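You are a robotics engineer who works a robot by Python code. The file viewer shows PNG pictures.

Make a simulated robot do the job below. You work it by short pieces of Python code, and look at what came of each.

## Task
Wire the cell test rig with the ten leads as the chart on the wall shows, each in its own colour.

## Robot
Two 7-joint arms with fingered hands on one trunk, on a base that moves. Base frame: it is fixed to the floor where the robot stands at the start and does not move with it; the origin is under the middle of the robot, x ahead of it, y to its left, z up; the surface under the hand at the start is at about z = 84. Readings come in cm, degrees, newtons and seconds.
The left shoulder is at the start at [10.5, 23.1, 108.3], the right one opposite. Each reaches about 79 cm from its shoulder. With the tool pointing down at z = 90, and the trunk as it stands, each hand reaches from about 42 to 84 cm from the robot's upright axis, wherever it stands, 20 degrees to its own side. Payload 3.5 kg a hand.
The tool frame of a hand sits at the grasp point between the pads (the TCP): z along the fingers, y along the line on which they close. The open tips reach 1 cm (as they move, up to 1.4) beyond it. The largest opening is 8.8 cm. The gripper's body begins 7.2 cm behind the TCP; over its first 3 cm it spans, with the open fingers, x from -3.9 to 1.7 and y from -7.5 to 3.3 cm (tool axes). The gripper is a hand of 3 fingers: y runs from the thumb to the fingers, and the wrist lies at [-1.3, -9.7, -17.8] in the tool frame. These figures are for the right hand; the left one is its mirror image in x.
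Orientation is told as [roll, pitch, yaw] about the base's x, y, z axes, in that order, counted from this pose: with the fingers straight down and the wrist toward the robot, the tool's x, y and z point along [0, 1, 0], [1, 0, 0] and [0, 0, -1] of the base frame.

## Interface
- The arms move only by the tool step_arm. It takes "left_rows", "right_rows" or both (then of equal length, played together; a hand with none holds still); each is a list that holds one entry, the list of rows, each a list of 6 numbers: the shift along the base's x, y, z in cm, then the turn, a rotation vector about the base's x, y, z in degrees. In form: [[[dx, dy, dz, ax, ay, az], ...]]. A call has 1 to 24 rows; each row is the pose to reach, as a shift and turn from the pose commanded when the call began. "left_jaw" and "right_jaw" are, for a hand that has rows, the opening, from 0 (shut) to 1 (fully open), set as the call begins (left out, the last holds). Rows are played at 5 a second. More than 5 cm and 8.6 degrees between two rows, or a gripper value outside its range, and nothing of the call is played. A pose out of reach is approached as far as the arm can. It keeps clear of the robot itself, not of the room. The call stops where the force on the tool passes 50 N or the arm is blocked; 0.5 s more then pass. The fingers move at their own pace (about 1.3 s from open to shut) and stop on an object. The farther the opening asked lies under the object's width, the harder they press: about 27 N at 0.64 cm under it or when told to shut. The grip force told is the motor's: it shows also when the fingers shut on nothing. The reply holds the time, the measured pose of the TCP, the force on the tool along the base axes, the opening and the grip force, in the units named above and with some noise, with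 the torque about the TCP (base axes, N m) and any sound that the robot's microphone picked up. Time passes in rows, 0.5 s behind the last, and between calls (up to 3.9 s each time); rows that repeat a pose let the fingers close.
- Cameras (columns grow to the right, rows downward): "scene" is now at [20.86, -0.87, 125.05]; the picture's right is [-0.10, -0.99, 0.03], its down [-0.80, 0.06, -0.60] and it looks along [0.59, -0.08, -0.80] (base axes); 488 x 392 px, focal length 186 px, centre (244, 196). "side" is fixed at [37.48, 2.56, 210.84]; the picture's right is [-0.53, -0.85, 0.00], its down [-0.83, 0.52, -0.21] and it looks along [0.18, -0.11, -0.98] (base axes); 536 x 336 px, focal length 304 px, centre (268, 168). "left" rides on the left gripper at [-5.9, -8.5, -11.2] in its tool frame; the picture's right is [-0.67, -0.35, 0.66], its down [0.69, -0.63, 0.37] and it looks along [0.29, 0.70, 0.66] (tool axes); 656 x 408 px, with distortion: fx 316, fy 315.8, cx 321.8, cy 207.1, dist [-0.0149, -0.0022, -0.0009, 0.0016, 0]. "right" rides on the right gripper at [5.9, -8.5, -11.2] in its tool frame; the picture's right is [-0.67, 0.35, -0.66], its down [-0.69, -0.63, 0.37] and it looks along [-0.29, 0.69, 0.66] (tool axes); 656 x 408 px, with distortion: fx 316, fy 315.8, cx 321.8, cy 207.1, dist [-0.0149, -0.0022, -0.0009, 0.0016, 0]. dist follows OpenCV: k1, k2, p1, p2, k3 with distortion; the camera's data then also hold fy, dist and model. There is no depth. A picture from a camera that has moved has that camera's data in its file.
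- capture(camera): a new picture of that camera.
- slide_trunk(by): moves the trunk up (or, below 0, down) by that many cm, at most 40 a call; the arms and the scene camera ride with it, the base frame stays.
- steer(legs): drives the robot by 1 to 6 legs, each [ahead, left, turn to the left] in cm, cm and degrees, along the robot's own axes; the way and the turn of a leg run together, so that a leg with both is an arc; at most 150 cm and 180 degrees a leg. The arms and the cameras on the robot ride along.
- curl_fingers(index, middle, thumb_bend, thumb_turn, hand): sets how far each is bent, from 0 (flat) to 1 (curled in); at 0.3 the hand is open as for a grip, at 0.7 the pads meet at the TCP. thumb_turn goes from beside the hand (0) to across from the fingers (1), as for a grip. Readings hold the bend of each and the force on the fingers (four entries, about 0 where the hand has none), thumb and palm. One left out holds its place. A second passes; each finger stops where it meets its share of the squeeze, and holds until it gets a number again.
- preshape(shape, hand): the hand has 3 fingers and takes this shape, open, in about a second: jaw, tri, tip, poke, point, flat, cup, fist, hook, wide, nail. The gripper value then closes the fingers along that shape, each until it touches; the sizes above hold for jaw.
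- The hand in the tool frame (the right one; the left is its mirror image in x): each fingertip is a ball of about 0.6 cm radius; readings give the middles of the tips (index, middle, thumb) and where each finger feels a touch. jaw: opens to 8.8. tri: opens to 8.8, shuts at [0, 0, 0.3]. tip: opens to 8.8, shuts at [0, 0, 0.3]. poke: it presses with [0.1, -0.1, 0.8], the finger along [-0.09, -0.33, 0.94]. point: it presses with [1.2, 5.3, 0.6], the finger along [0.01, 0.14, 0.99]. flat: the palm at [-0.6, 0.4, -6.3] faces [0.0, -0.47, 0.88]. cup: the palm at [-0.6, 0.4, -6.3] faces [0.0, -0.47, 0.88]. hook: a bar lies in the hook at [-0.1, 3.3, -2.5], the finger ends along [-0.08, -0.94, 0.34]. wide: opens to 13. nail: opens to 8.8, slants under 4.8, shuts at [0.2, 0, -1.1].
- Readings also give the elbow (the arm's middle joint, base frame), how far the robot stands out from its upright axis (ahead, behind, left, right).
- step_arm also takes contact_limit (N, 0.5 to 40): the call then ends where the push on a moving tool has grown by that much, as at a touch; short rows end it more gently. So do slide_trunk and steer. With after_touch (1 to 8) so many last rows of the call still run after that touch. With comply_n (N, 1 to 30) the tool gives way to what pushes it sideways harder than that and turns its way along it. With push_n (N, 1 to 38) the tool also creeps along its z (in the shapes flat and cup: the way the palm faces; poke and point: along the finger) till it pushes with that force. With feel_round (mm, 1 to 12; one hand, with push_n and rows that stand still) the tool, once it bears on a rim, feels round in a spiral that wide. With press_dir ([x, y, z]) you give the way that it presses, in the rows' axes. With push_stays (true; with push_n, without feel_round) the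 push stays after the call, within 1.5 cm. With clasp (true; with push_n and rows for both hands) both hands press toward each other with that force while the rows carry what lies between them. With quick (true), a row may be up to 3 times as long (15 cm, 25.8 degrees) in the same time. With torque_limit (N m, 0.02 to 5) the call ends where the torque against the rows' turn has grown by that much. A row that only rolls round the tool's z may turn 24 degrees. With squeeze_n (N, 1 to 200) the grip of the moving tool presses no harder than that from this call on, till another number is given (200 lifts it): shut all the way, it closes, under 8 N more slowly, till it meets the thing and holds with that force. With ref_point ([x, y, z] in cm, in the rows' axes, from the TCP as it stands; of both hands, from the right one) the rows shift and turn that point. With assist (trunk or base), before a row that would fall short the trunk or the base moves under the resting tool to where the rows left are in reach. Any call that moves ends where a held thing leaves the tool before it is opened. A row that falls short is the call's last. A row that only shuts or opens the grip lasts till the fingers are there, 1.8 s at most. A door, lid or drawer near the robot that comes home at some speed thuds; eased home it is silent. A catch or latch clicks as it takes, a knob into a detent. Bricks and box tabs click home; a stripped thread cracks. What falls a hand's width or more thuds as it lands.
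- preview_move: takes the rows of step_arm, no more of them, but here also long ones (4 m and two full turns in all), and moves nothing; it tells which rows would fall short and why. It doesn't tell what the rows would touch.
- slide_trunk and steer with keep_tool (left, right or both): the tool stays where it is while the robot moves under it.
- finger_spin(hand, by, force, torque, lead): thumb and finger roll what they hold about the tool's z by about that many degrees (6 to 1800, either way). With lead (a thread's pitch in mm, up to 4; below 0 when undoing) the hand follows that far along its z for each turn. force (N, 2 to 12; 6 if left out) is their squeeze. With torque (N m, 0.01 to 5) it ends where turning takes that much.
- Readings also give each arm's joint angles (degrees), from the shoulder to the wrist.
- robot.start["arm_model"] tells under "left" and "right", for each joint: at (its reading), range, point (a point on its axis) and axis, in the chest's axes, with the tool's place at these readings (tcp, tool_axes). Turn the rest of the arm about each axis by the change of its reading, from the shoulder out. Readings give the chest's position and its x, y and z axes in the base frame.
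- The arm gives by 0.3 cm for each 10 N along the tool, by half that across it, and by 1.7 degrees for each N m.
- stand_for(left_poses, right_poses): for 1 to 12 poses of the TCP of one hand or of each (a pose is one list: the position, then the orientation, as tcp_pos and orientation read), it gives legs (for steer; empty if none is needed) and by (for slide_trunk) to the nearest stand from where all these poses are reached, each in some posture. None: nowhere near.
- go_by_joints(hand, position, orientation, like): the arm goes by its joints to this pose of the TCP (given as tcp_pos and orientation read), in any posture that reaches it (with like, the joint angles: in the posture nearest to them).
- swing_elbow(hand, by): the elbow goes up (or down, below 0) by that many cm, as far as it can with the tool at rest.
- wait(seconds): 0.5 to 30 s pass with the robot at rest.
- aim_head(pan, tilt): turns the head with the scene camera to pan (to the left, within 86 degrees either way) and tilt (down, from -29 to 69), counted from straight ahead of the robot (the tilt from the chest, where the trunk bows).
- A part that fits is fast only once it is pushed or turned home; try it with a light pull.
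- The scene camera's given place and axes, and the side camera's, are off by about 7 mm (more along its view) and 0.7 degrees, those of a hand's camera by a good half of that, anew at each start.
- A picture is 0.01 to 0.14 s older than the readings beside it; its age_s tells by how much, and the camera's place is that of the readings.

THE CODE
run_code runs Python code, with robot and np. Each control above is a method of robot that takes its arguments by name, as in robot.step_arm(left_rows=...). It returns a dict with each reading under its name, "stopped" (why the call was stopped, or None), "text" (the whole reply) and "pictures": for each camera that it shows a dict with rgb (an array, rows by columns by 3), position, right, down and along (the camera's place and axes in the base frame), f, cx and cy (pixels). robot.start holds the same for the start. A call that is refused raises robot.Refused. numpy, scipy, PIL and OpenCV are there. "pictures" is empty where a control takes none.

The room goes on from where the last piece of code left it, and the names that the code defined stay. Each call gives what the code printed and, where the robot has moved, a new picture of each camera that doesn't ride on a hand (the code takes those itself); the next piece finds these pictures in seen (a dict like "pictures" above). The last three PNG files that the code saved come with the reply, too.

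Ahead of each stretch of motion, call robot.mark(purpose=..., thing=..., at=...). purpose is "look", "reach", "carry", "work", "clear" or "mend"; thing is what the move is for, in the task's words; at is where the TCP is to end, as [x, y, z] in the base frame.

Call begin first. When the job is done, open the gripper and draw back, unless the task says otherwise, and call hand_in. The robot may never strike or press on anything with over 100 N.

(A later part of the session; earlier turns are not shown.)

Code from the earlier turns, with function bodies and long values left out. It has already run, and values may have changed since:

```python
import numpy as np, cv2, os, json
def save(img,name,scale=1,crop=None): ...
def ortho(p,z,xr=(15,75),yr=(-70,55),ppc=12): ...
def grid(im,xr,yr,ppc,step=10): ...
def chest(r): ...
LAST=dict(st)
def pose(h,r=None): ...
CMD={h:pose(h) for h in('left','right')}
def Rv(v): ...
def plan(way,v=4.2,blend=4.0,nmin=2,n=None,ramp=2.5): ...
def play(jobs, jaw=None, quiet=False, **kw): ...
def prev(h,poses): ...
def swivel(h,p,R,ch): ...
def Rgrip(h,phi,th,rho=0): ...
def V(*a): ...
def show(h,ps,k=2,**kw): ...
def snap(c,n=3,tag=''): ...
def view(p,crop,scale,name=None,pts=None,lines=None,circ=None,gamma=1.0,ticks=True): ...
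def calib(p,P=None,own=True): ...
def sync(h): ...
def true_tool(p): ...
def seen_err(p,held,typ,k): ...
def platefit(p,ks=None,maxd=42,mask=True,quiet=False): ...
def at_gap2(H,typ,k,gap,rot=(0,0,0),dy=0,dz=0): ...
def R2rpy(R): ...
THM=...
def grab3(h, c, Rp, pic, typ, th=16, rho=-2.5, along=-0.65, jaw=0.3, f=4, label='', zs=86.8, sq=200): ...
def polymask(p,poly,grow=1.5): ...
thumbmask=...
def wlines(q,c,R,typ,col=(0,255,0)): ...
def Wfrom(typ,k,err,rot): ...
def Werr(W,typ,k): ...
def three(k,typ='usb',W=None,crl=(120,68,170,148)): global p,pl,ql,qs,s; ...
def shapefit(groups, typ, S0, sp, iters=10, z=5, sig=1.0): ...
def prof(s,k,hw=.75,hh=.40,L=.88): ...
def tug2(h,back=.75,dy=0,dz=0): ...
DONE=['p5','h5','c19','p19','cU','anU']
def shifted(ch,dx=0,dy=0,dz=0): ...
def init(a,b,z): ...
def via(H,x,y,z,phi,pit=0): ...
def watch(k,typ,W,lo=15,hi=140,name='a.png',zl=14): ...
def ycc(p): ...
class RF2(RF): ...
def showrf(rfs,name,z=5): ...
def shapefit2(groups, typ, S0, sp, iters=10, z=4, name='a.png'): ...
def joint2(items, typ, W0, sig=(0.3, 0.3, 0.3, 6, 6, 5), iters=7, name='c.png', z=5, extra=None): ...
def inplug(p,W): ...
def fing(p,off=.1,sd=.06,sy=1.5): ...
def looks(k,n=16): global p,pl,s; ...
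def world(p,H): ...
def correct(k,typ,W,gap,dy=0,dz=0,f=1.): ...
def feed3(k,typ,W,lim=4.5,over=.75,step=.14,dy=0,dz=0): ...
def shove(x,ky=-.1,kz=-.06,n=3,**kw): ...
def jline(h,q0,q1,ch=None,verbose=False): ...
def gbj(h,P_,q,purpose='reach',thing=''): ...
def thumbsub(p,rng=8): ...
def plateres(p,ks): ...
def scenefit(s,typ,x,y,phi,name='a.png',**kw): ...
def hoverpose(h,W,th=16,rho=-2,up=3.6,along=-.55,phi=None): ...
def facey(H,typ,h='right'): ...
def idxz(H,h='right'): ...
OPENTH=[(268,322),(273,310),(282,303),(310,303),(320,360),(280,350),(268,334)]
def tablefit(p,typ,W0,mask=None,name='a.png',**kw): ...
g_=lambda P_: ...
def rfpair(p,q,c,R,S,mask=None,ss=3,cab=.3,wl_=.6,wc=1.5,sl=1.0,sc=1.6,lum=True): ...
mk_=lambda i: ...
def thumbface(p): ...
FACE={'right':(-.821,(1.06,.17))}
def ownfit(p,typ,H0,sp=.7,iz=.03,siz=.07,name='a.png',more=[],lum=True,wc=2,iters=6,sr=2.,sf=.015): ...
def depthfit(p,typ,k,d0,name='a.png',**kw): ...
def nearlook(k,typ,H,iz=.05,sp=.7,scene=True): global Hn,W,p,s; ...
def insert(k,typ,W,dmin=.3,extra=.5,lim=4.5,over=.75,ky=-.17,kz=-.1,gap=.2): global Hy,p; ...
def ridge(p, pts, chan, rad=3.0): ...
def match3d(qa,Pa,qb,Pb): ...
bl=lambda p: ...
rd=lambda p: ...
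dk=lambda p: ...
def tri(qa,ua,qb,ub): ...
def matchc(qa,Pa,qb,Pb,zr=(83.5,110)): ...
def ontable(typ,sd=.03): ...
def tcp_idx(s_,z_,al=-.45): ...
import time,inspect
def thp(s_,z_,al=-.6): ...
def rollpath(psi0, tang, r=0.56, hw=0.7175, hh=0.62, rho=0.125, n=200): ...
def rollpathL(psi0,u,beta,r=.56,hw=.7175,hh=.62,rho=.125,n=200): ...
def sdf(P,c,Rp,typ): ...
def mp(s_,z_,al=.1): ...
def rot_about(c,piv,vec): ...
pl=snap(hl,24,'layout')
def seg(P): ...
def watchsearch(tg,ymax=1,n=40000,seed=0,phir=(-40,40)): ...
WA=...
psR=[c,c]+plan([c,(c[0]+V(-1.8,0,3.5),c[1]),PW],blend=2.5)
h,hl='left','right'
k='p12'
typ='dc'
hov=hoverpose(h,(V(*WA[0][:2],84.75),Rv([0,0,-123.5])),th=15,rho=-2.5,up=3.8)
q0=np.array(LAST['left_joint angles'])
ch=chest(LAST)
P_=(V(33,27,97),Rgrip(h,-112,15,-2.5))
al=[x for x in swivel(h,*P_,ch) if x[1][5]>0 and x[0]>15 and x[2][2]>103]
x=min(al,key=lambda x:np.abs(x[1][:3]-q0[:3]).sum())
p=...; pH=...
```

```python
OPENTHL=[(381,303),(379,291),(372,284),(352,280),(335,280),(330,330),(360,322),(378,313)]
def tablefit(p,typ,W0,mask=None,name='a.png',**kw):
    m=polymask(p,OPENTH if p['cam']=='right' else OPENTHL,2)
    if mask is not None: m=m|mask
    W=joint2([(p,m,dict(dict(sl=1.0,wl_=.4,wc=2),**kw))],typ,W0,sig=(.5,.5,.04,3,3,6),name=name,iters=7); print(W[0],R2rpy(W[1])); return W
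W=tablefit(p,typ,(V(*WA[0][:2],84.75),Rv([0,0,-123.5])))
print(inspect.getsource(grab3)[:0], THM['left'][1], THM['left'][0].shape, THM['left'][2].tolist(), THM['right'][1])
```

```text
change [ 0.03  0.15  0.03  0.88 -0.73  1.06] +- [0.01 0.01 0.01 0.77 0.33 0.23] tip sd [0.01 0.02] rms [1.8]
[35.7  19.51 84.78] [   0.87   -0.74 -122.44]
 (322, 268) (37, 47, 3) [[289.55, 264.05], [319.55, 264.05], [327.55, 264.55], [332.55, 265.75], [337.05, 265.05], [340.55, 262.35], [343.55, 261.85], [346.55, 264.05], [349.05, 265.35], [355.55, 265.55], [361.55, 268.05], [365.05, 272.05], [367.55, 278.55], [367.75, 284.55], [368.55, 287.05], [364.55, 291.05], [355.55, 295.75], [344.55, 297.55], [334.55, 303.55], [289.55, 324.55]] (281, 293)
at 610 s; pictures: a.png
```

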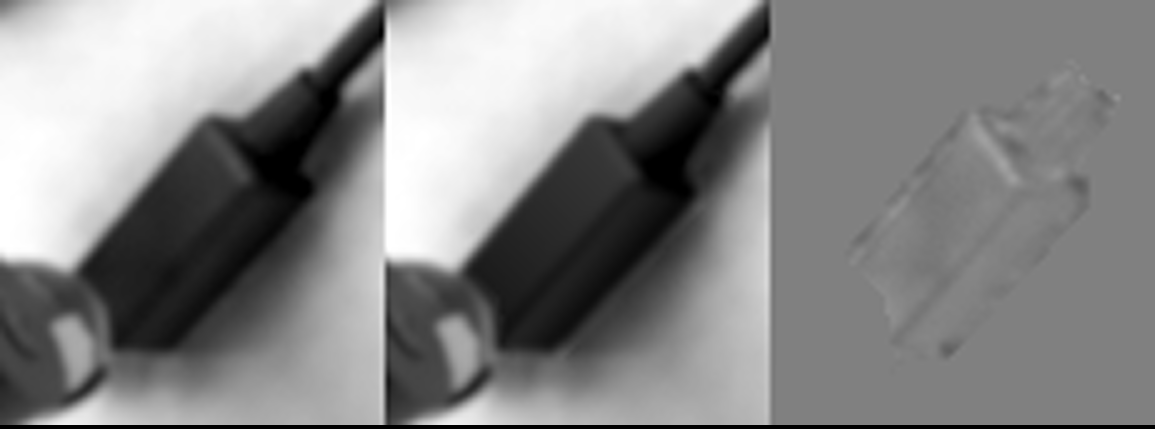

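```python
W=(V(W[0][0],W[0][1],84.745),Rv([0,0,R2rpy(W[1])[2]])); Wt=W
p,Ht=grab3(h,*W,pH,typ,th=15,rho=-2.5,along=-.6,jaw=.26,label='black 12V lead, first plug',sq=16)
if p is not None:
    pc_=p; print(Ht[0],thumbsub(p,14)); m=thumbmask(p,verbose=True)
    im=view(g_(p),(290,215,400,325),8,lines=wlines(calib(p),*W,typ)); p_=dict(p); p_['rgb']=g_(p)['rgb'].copy(); p_['rgb'][m]=p_['rgb'][m]*[1,.7,.7]
    save(np.hstack([im,view(p_,(290,215,400,325),8)]),'a.png')
```

```text
left tcp [36.05, 20.26, 85.14] [15.3, -2.5, 147.5] F [0.6, 0.0, 2.2] M [-0.04, -0.06, -0.02] w 2.22 g 0.0 ff [0.0, 0.1, 0.0, 0.0, 2.2, 0.1]
   q [86.3, 35.8, -67.6, 101.0, -111.8, 136.0, 0.1] elbow [39.24, 45.4, 101.8] tips [[-0.49, 1.74, 0.32], [0.94, 1.77, 0.35], [0.03, -1.83, 0.33]]
   stopped: stopped in row 9 (left hand): the force on the tool changed by as much as was asked; the commanded pose now lies on the row's line, as far along as the tool got | clock: 612.2 | left joints allow a turn about the tool's z of: [140.0, -160.0] | stopped in row 9 (left hand): the force on the tool changed by as much as was asked; the commanded pose now lies on the row's line, as far along as the tool got
tips z [84.78 85.13 84.75]
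left tcp [36.01, 20.31, 85.12] [15.2, -2.6, 147.6] F [0.3, 0.6, 2.6] M [0.02, 0.01, -0.02] w 0.43 g 15.8 ff [12.9, 5.8, 0.0, 0.0, 15.9, 0.0]
   q [86.4, 35.8, -67.7, 100.9, -111.8, 136.0, 0.0] elbow [39.24, 45.4, 101.8] tips [[-0.42, 0.93, 0.3], [0.94, 0.78, 0.45], [0.02, -1.04, 0.28]]
   stopped: None | clock: 614.0 | left joints allow a turn about the tool's z of: [140.0, -160.0]
tips z [84.76 84.97 84.81] [[-0.49, 0.69, 0.57], [0.89, 0.48, 0.37], [-0.06, -0.76, 0.3]]
no plates
tips in plug [[-1.17, -1.11, 0.02], [0.18, -0.95, 0.22], [-0.75, 0.86, 0.06]]
[ 0.72 -0.18  0.58] (array([-0.95, -1.02]), np.float64(0.93))
thumb shift [-1 -1] 0.97
at 614 s; pictures: scene, side, a.png
```

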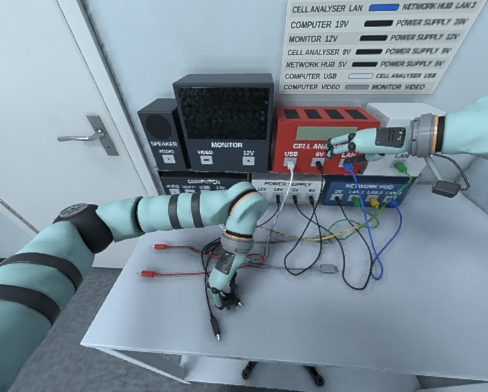

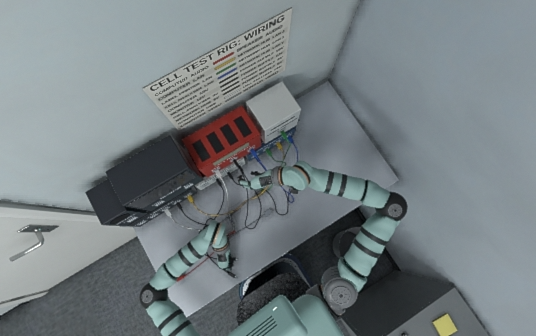

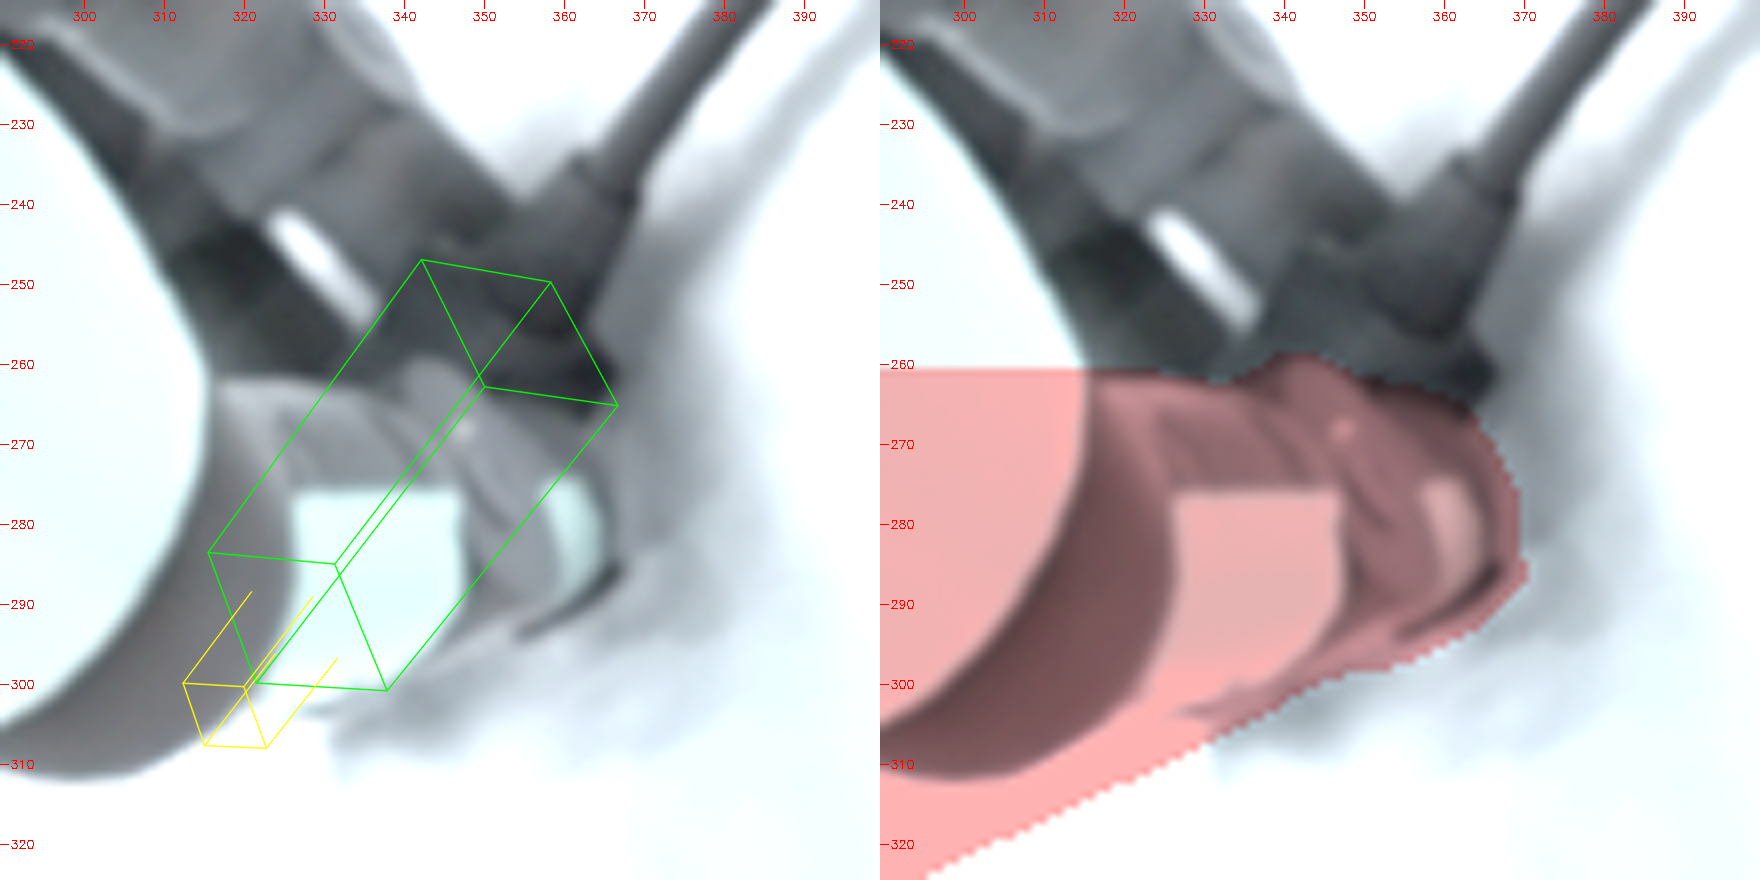

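```python
t,Rt=true_tool(p); f1=fing(p,off=.03)
ex_=lambda c,Rp:np.r_[f1(c,Rp),(idxz((Rt.T@(c-t),Rt.T@Rp),h)-.04)/.06]
W=joint2([(p,thumbmask(p),dict(sl=1.0))],typ,(t+Rt@(Ht[0]+V(0,.12,0)),Rt@Ht[1]),sig=(.4,.3,.3,1.5,.6,4),name='a.png',iters=6,extra=ex_); Hy=inplug(p,W)
print(W[0],R2rpy(W[1]),Hy[0],'face',facey(Hy,typ,h),'idxz',idxz(Hy,h))
FACE['left']=(facey(Hy,typ,h),tuple(thumbsub(p)[0]))
sync(h); c=CMD[h]; e=at_gap2(Hy,typ,k,.55)
way=[c,(c[0]+V(0,0,3),c[1]),via(Hy,37,15,93,-85),via(Hy,45,11,96,-35),via(Hy,54,13,94.5,0),via(Hy,60,13.5,89,0),e]
ps=plan(way,blend=2.5,v=4.0); show(h,ps); r=prev(h,ps)
```

```text
change [-0.1   0.05 -0.04  0.26  0.1   3.42] +- [0.02 0.02 0.02 1.29 0.47 0.59] tip sd [0.04 0.03] rms [1.9]
tips in plug [[-1.13, -0.98, 0.06], [0.23, -0.9, 0.26], [-0.6, 0.97, 0.09]]
[35.69 19.63 84.71] [   0.26    0.1  -119.03] [ 0.61 -0.11  0.59] face -0.6167756626279334 idxz 0.005215202905402049
[36.  20.1 88.2] [108.  41. -90. 101. -82. 113.   3.] 0.0 el [ 40.  45. 113.] wr [ 47.  18. 105.]
[36.4 18.2 90.6] [108.  43. -87. 101. -73. 106.  19.] 0.0 el [ 39.  46. 113.] wr [ 47.  19. 108.]
[36.8 16.2 92.9] [106.  45. -81. 102. -69.  98.  36.] 0.0 el [ 39.  47. 113.] wr [ 47.  19. 110.]
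[38.6 14.7 94.1] [104.  47. -77. 101. -68.  90.  52.] 0.0 el [ 39.  48. 112.] wr [ 48.  21. 111.]
[40.8 13.5 95. ] [103.  48. -74. 101. -68.  82.  68.] 0.0 el [ 39.  48. 112.] wr [ 49.  21. 112.]
[43.  12.2 95.9] [103.  49. -72. 101. -71.  73.  85.] 0.0 el [ 38.  49. 112.] wr [ 48.  22. 113.]
[45.9 11.7 96.2] [104.  50. -74. 102. -74.  64. 102.] 0.0 el [ 38.  49. 113.] wr [ 49.  22. 113.]
[49.6 12.3 95.5] [105.  51. -77. 100. -79.  56. 118.] 0.0 el [ 38.  50. 113.] wr [ 50.  23. 113.]
[53.8 13.  94.4] [106.  51. -81.  97. -87.  50. 134.] 0.0 el [ 38.  49. 113.] wr [ 51.  24. 111.]
[59.6 13.4 89.4] [100.  43. -81.  81. -82.  51. 119.] 0.0 el [ 39.  47. 109.] wr [ 57.  24. 106.]
[62.6 13.4 88.5] [ 99.  39. -79.  70. -79.  54. 110.] 0.0 el [ 40.  45. 108.] wr [ 60.  24. 105.]
22 rows; max step 3.88 7.42 7.42
every row is in reach
left fingertips at the last pose, as now bent (base frame): [[62.2, 12.5, 88.0], [63.6, 12.5, 88.2], [62.7, 14.3, 88.0]]
at 614 s; pictures: scene, side, a.png
```

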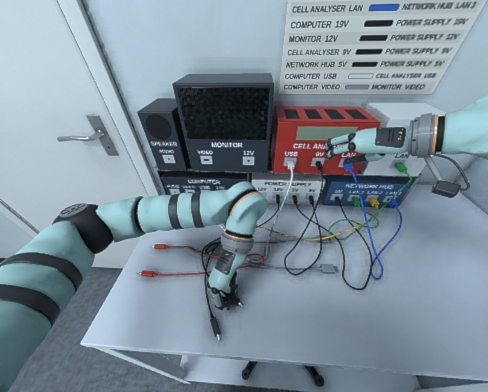

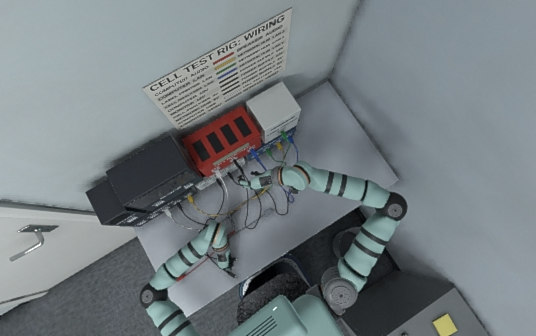

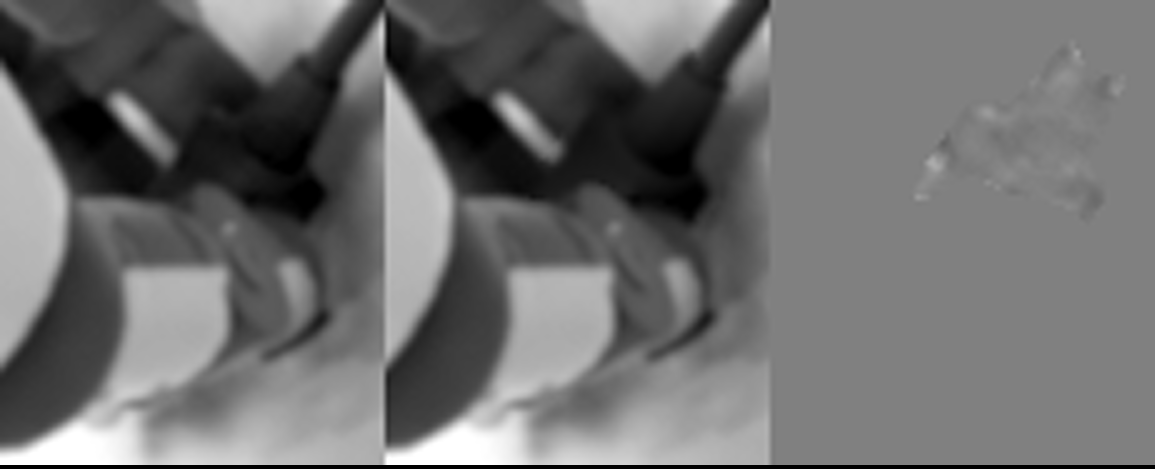

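```python
way=[c,(c[0]+V(0,0,3),c[1]),via(Hy,37,16,93,-85),via(Hy,45,14,96,-35),via(Hy,54,15,94,0),via(Hy,60,13.8,89,0),e]
ps=plan(way,blend=2.5,v=4.0); print(len(ps))
robot.mark(purpose='carry',thing='black 12V lead to POWER SUPPLY 12V',at=[round(v,1) for v in e[0]])
r=play({h:ps}); looks(k); print(true_tool(p)[0]-pose(h)[0],'rigid',seen_err(p,Hy,typ,k),thumbface(p))
W=world(p,Hy); watch(k,typ,W,lo=10,hi=200); save(view(g_(pl),(0,0,656,408),2),'b.png')
```

```text
22
left tcp [62.56, 13.33, 88.26] [15.1, -2.5, -93.4] F [0.1, -0.1, -1.0] M [0.0, 0.01, -0.02] w 0.48 g 10.6 ff [6.7, 4.7, 0.1, 0.0, 11.7, 0.0]
   q [74.9, 19.3, -25.4, 70.5, -141.8, 95.6, 96.9] elbow [37.88, 40.23, 95.03] tips [[-0.48, 0.88, 0.33], [0.88, 0.86, 0.37], [-0.09, -0.96, 0.35]]
   stopped: None | clock: 618.9 | left joints allow a turn about the tool's z of: [50.0, -40.0]
[ 0.01  0.01 -0.05] rigid (array([-0.54, -0.12, -0.26]), array([ 0.35,  0.37, -0.2 ])) (np.float64(-0.6015172366466528), np.float64(-0.10560006546755207), np.float64(0.84))
(array([-0.54, -0.12, -0.26]), array([ 0.35,  0.37, -0.2 ]))
at 619 s; pictures: scene, side, a.png, b.png
```

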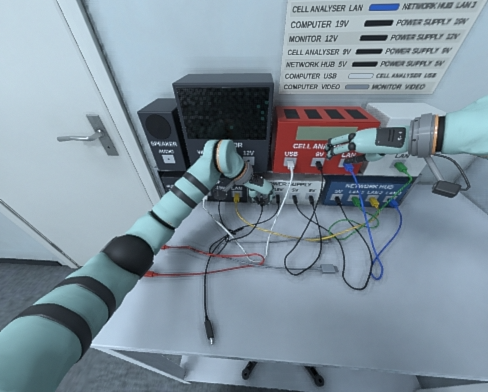

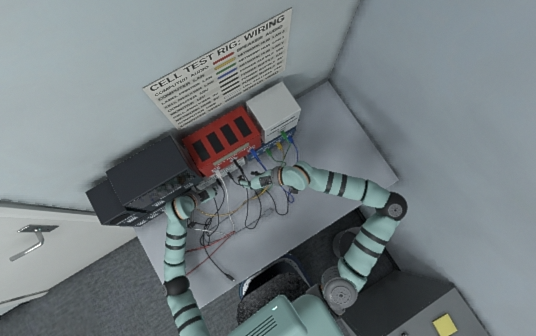

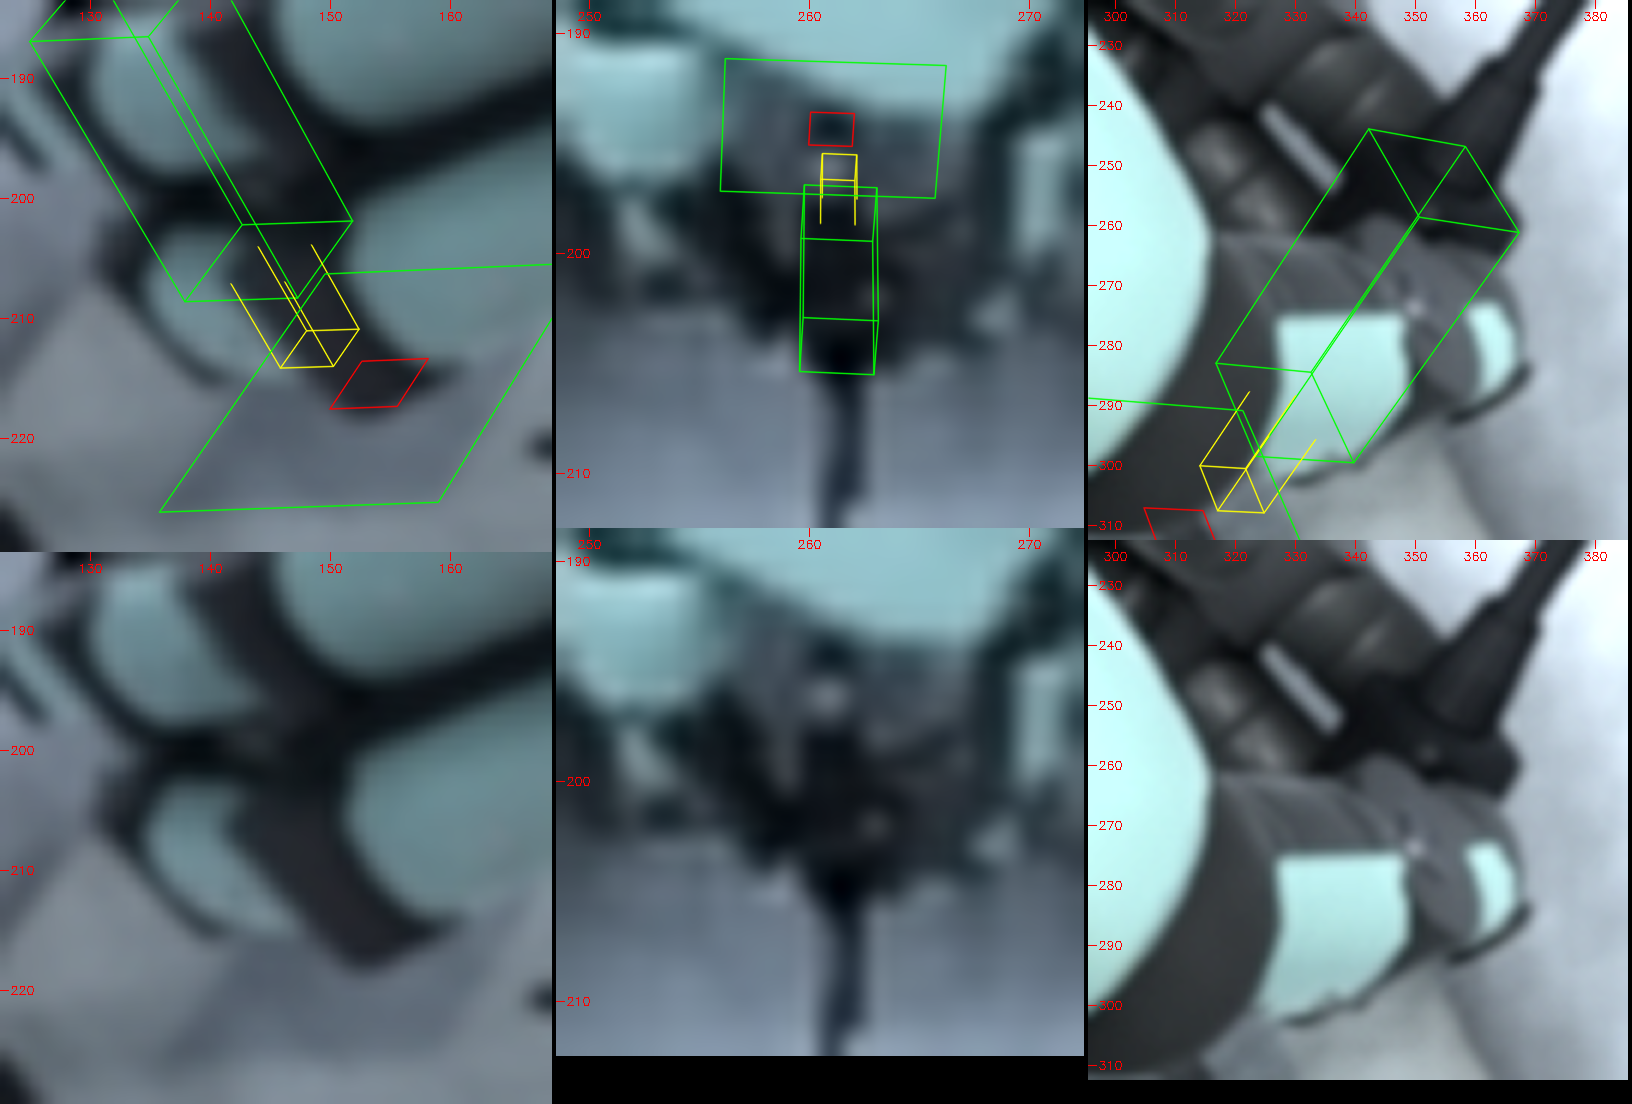

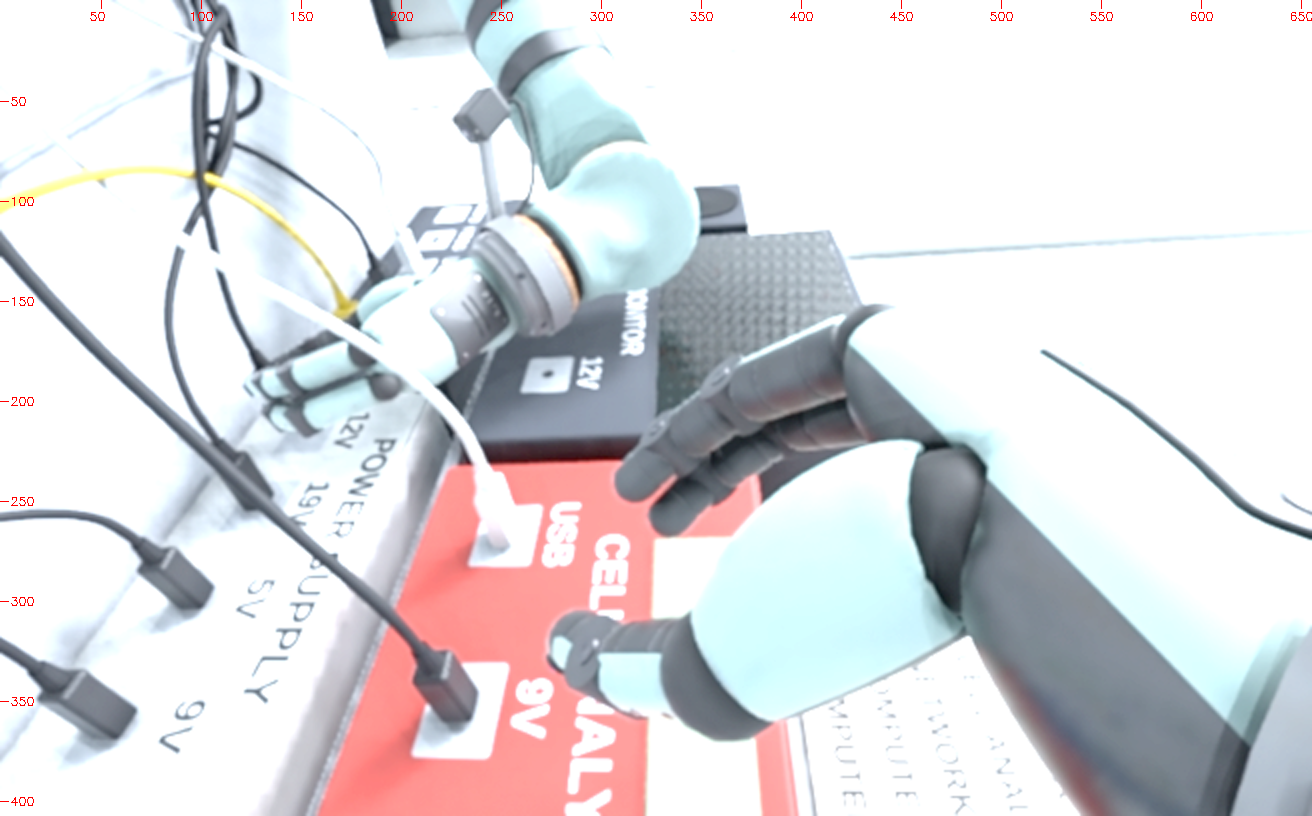

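```python
nearlook(k,typ,Hy,iz=.03)
```

```text
true-reading [ 0.01  0.01 -0.05] rot [ 0.21  0.14 -0.06] {'anU': (11, 1.18), 'an9': (17, 0.32), 'anL': (15, 0.35), 'p12': (5, 0.05), 'p9': (1, 0.34), 'h5': (18, 0.36), 'h1': (13, 0.27)}
rigid (array([-0.54, -0.12, -0.26]), array([ 0.36,  0.38, -0.2 ]))
change [-0.05  0.02 -0.06 -0.07 -0.09  1.83] +- [0.01 0.01 0.01 0.91 0.32 0.42] tip sd [0.03 0.02] rms [2.8]
tips in plug [[-1.16, -0.9, 0.07], [0.16, -0.98, 0.38], [-0.61, 0.9, 0.06]]
thumb dx -0.11 score 0.84 face -0.604 want -0.602 idx z 0.063 rpy [0.3  0.28 1.63]
(array([-0.59, -0.03, -0.31]), array([0.3 , 0.29, 1.63]))
at 619 s; pictures: a.png, b.png
```

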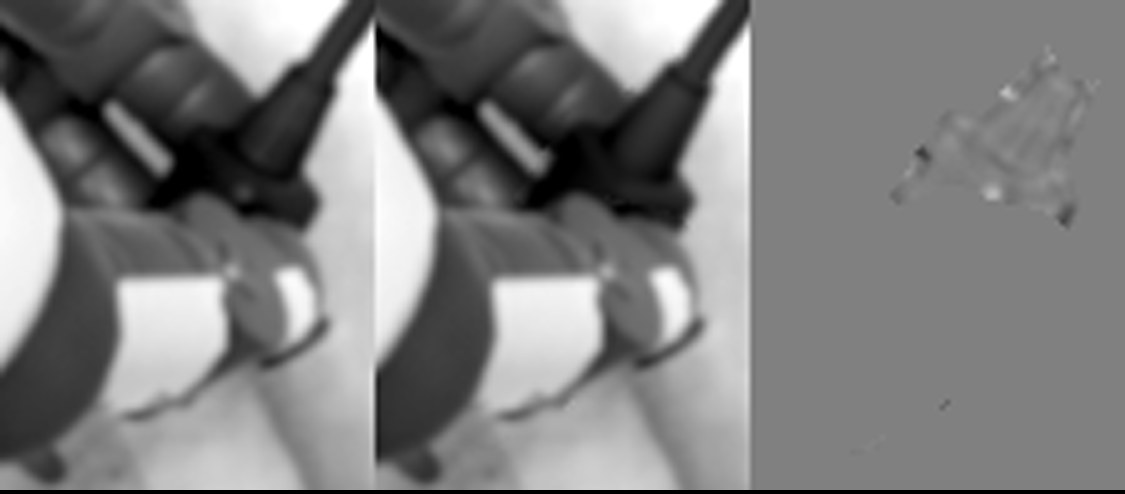

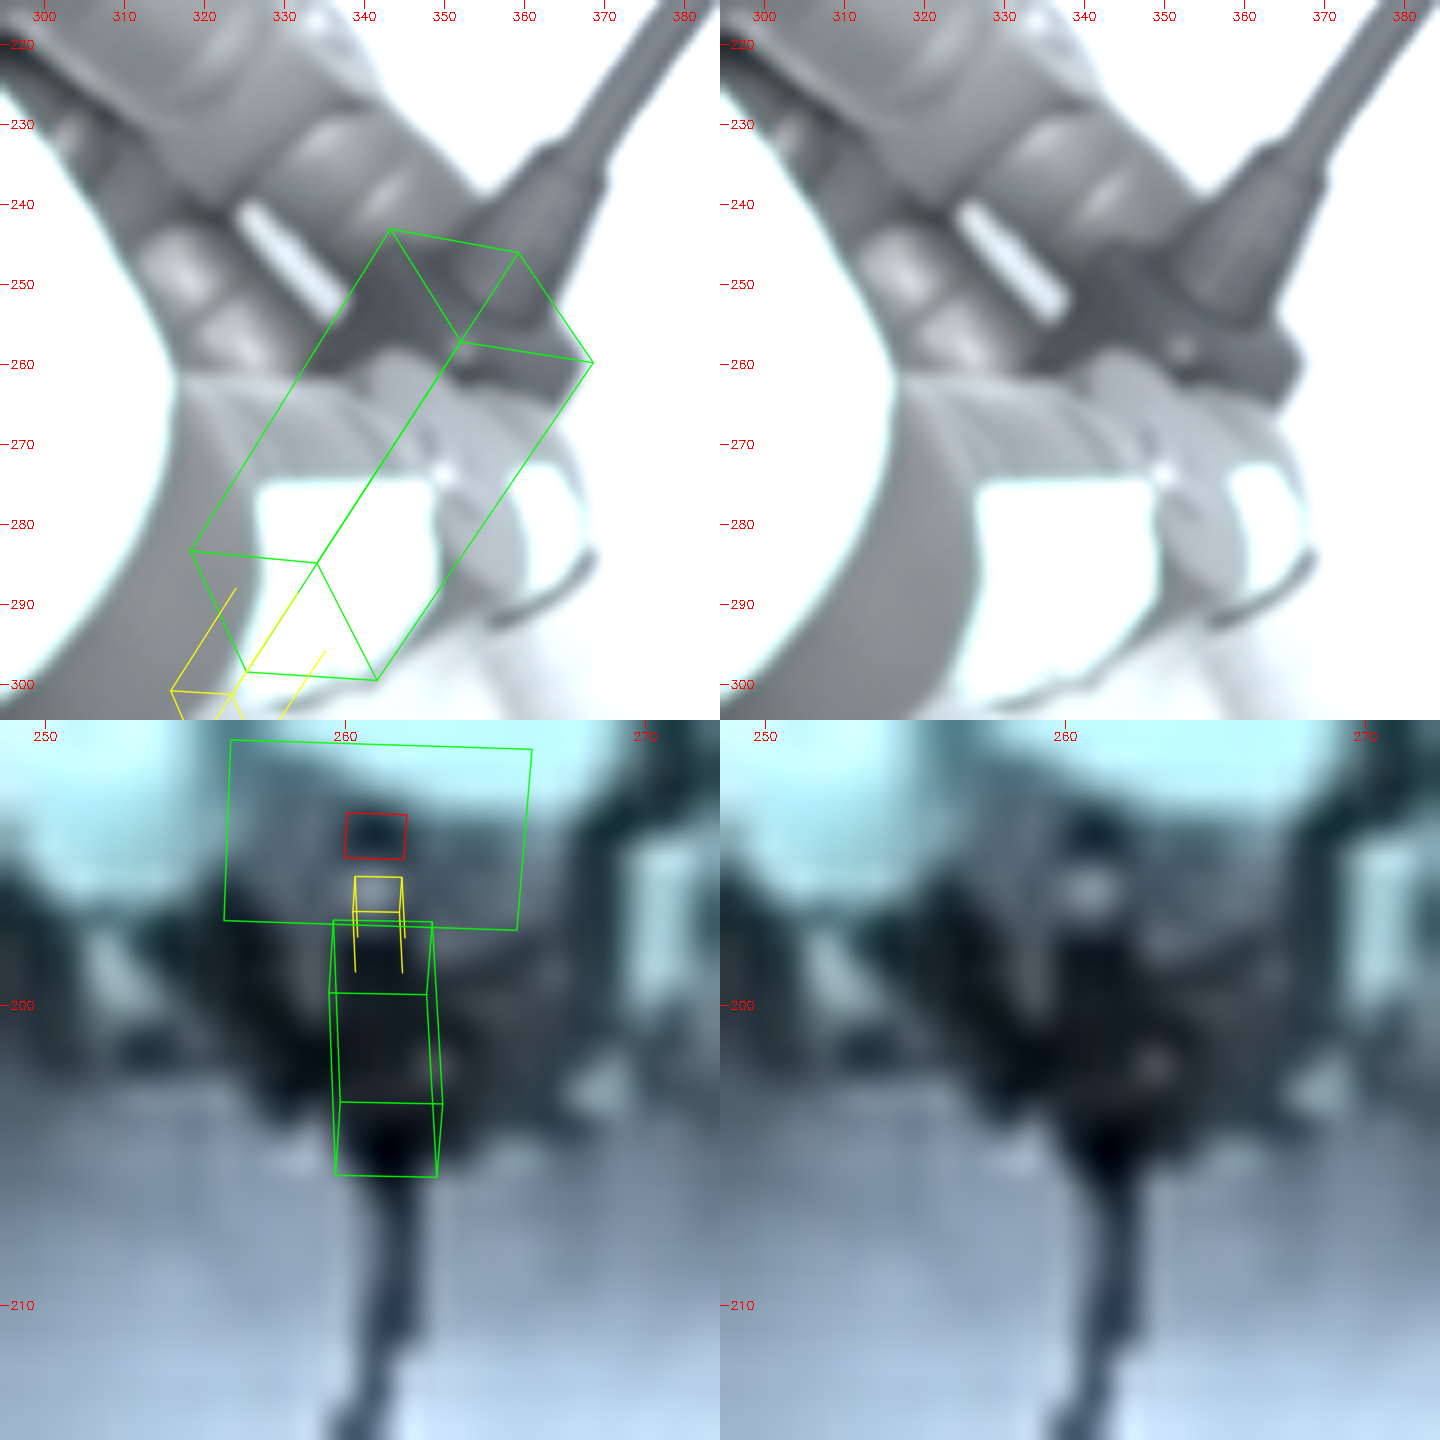

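```python
W=(W[0]+V(0,.04,0),W[1])
r=insert(k,typ,W,dmin=.17,extra=1.0,over=.6,gap=.25)
if r: print([l for l in r['text'].split('\n') if 'heard' in l])
save(view(g_(p),(280,215,400,335),7),'a.png')
```

```text
tips in plug [[-1.16, -0.94, 0.07], [0.16, -1.02, 0.38], [-0.61, 0.86, 0.06]]
before feed [-0.26 -0.01  0.06] [-0.22 -0.04  0.13] [-0.59 -0.07  0.86]
left tcp [63.44, 13.48, 88.52] [15.4, -3.0, -94.8] F [-1.9, 0.1, -1.3] M [0.01, 0.01, 0.03] w 0.48 g 16.1 ff [10.2, 5.4, 0.1, 0.0, 16.1, 0.1]
   q [76.4, 19.1, -25.2, 67.2, -140.1, 95.2, 93.8] elbow [38.22, 39.53, 95.74] tips [[-0.38, 0.93, 0.46], [0.87, 0.7, 0.3], [0.0, -0.97, 0.32]]
   stopped: stopped in row 6 (left hand): the force on the tool changed by as much as was asked; the commanded pose now lies on the row's line, as far along as the tool got | clock: 622.5 | left joints allow a turn about the tool's z of: [40.0, -50.0] | stopped in row 6 (left hand): the force on the tool changed by as much as was asked; the commanded pose now lies on the row's line, as far along as the tool got
depth 0.21 moved [ 0.47  0.05 -0.07] F [-1.9, 0.1, -1.3] []
seen [ 0.21 -0.   -0.02] [-0.56 -0.06  0.86]
left tcp [64.53, 13.62, 88.48] [15.3, -3.1, -95.2] F [-17.4, -1.5, 1.4] M [0.08, -0.1, 0.03] w 0.43 g 27.3 ff [18.0, 10.2, 0.0, 0.0, 27.2, 0.0]
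   q [78.7, 18.3, -24.9, 60.9, -138.4, 94.3, 90.4] elbow [38.54, 38.92, 96.65] tips [[-0.78, 0.93, 0.41], [0.79, 0.9, 0.42], [-0.42, -0.9, 0.2]]
   stopped: None | clock: 623.6 | left joints allow a turn about the tool's z of: [30.0, -50.0] | heard: snap
moved [ 1.09  0.14 -0.04] F [-17.4, -1.5, 1.4] ['heard: snap']
seen (array([1.37, 0.06, 0.05]), array([-0.23,  0.08, -0.07]))
['heard: snap']
at 624 s; pictures: scene, side, a.png
```

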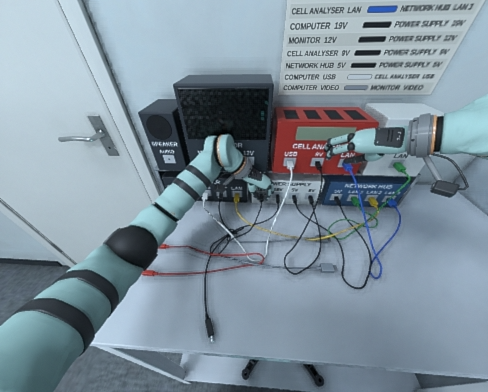

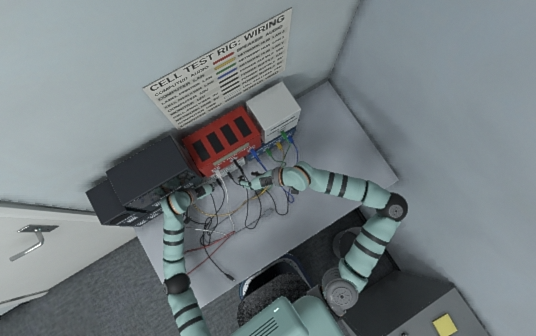

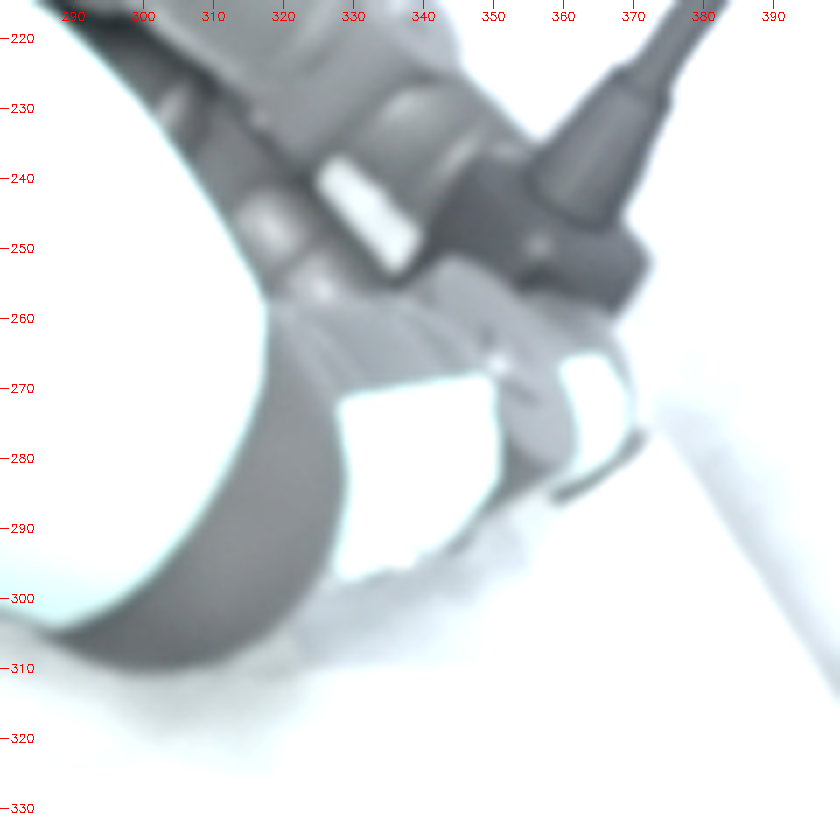

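```python
r=tug2(h,1.1,-.17,.15); DONE.append(k)
s=snap('scene',24,'layout'); platefit(s,maxd=90,mask=False,quiet=True)
xr,yr=(24,68),(-14,50); save(grid(ortho(calib(s),84.6,xr,yr,24),xr,yr,24,5),'a.png')
```

```text
pull [6.7, -0.6, -0.6] moved -0.28 []
at 625 s; pictures: scene, side, a.png
```

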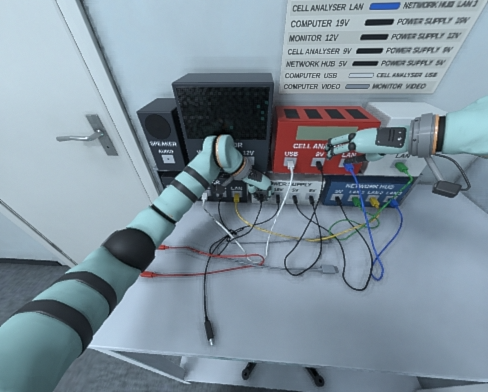

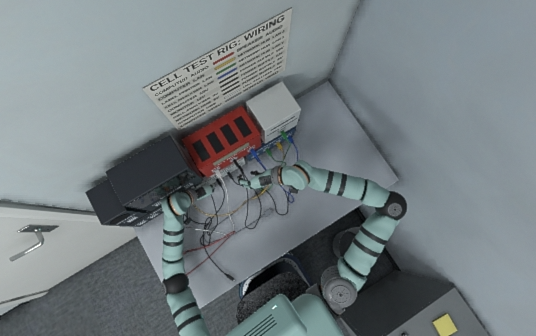

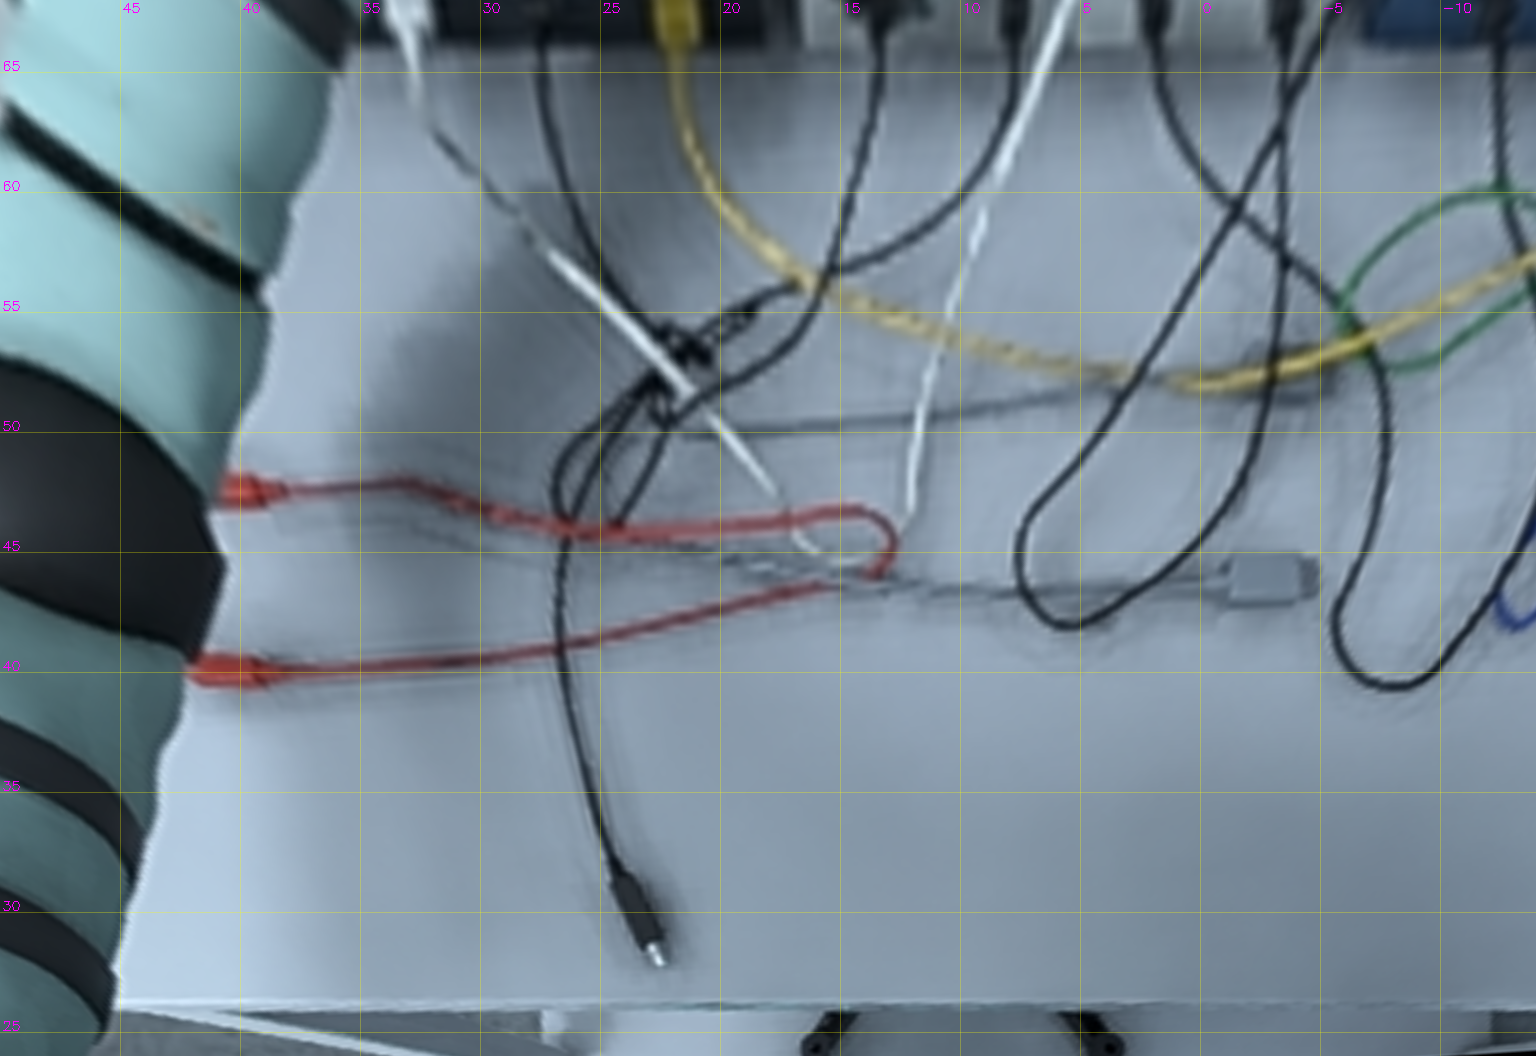

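```python
W0=joint2([(s,None,dict(sl=.8))],'dc',(V(30.2,23.4,84.75),Rv([0,0,-157])),sig=(.6,.6,.05,3,2,8),extra=ontable('dc'),name=None,iters=6); print(W0[0],R2rpy(W0[1]))
k='mon12'; ph=R2rpy(W0[1])[2]; W0=(V(*W0[0][:2],84.745),Rv([0,0,ph]))
hov=hoverpose(h,W0,th=15,rho=-2.5,up=3.8); c=CMD[h]
way=[c,(c[0]+V(-1.8,0,3.5),c[1]),(V(54,16.5,97),Rgrip(h,-12,15,-2.5)),(V(42,18,97),Rgrip(h,-70,15,-2.5)),(hov[0]+V(1,-1,3),Rgrip(h,ph+15,15,-2.5)),hov]
ps=[c,c]+plan(way,blend=2.5,v=4.4); show(h,ps,k=3); r=prev(h,ps)
```

```text
change [ 0.17 -0.1   0.02  4.42 -0.21  2.67] +- [0.01 0.01 0.02 0.68 0.69 0.22] tip sd [0.01 0.03] rms [10.0]
[30.01 23.43 84.77] [   4.41   -0.32 -154.34]
[63.9 13.6 88.5] [  84.   29.  -46.   65. -114.   78.  101.] 0.0 el [ 40.  43. 100.] wr [ 61.  24. 105.]
[62.3 13.6 91.6] [ 95.  39. -65.  72. -93.  66. 109.] 0.0 el [ 40.  45. 107.] wr [ 60.  24. 109.]
[52.8 16.6 97. ] [ 99.  54. -68.  95. -81.  67. 107.] 0.0 el [ 37.  52. 111.] wr [ 53.  28. 114.]
[47.8 17.3 97. ] [100.  54. -69.  96. -72.  80.  79.] 0.0 el [ 37.  52. 112.] wr [ 52.  27. 114.]
[42.7 17.9 97. ] [103.  53. -72.  98. -69.  93.  55.] 0.0 el [ 38.  51. 113.] wr [ 51.  25. 114.]
[38.9 19.4 95.5] [107.  51. -80. 101. -70. 105.  31.] 0.0 el [ 38.  49. 114.] wr [ 49.  23. 113.]
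[35.2 21.1 93.7] [113.  47. -88. 106. -74. 112.  10.] 0.0 el [ 38.  47. 116.] wr [ 46.  20. 111.]
[31.6 22.8 91.8] [119.  43. -94. 114. -80. 115.  -7.] 0.0 el [ 39.  44. 118.] wr [ 41.  17. 109.]
[30.6 23.8 89. ] [120.  39. -99. 118. -85. 113. -15.] 0.0 el [ 39.  42. 118.] wr [ 38.  16. 106.]
25 rows; max step 4.34 8.2 8.2
every row is in reach
left fingertips at the last pose, as now bent (base frame): [[30.5, 24.7, 88.5], [29.5, 24.2, 88.8], [31.1, 23.0, 88.7]]
at 625 s; pictures: scene, side
```

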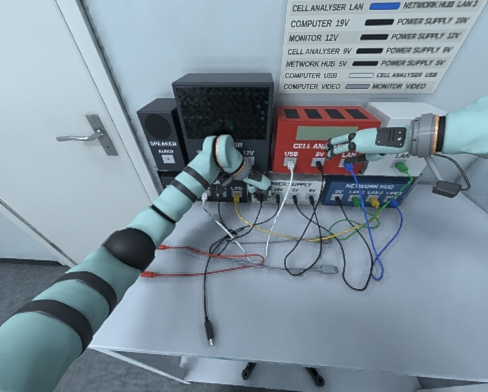

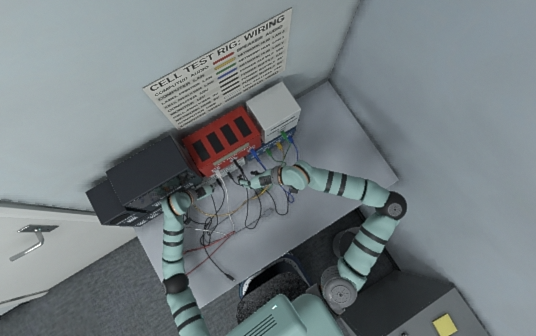

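```python
robot.mark(purpose='reach',thing='black 12V lead, second plug',at=[round(v,1) for v in hov[0]])
ps=[c,c]+plan(way,blend=2.5,v=4.4,n=22)
r=play({h:ps},jaw={h:.34}); pH=p=snap(h,20,'hover A2'); save(view(g_(p),(250,150,520,380),4),'b.png'); W=tablefit(p,typ,W0)
```

```text
left tcp [30.66, 23.79, 88.98] [15.1, -2.7, 115.4] F [0.6, -0.1, -0.4] M [-0.05, 0.01, 0.0] w 3.12 g 0.1 ff [0.1, 0.0, 0.0, 0.0, 0.0, 0.1]
   q [99.0, 37.7, -76.1, 117.5, -111.7, 142.7, -19.4] elbow [39.81, 44.17, 108.2] tips [[-0.51, 2.1, 0.21], [0.89, 2.12, 0.35], [-0.01, -2.23, 0.18]]
   stopped: None | clock: 632.2 | left joints allow a turn about the tool's z of: [80.0, -170.0]
change [-0.24 -0.05  0.02 -3.61 -2.22  1.43] +- [0.01 0.01 0.01 0.46 0.36 0.23] tip sd [0.01 0.02] rms [1.7]
[30.21 23.58 84.77] [  -3.64   -2.17 -152.84]
at 632 s; pictures: scene, side, b.png, a.png
```

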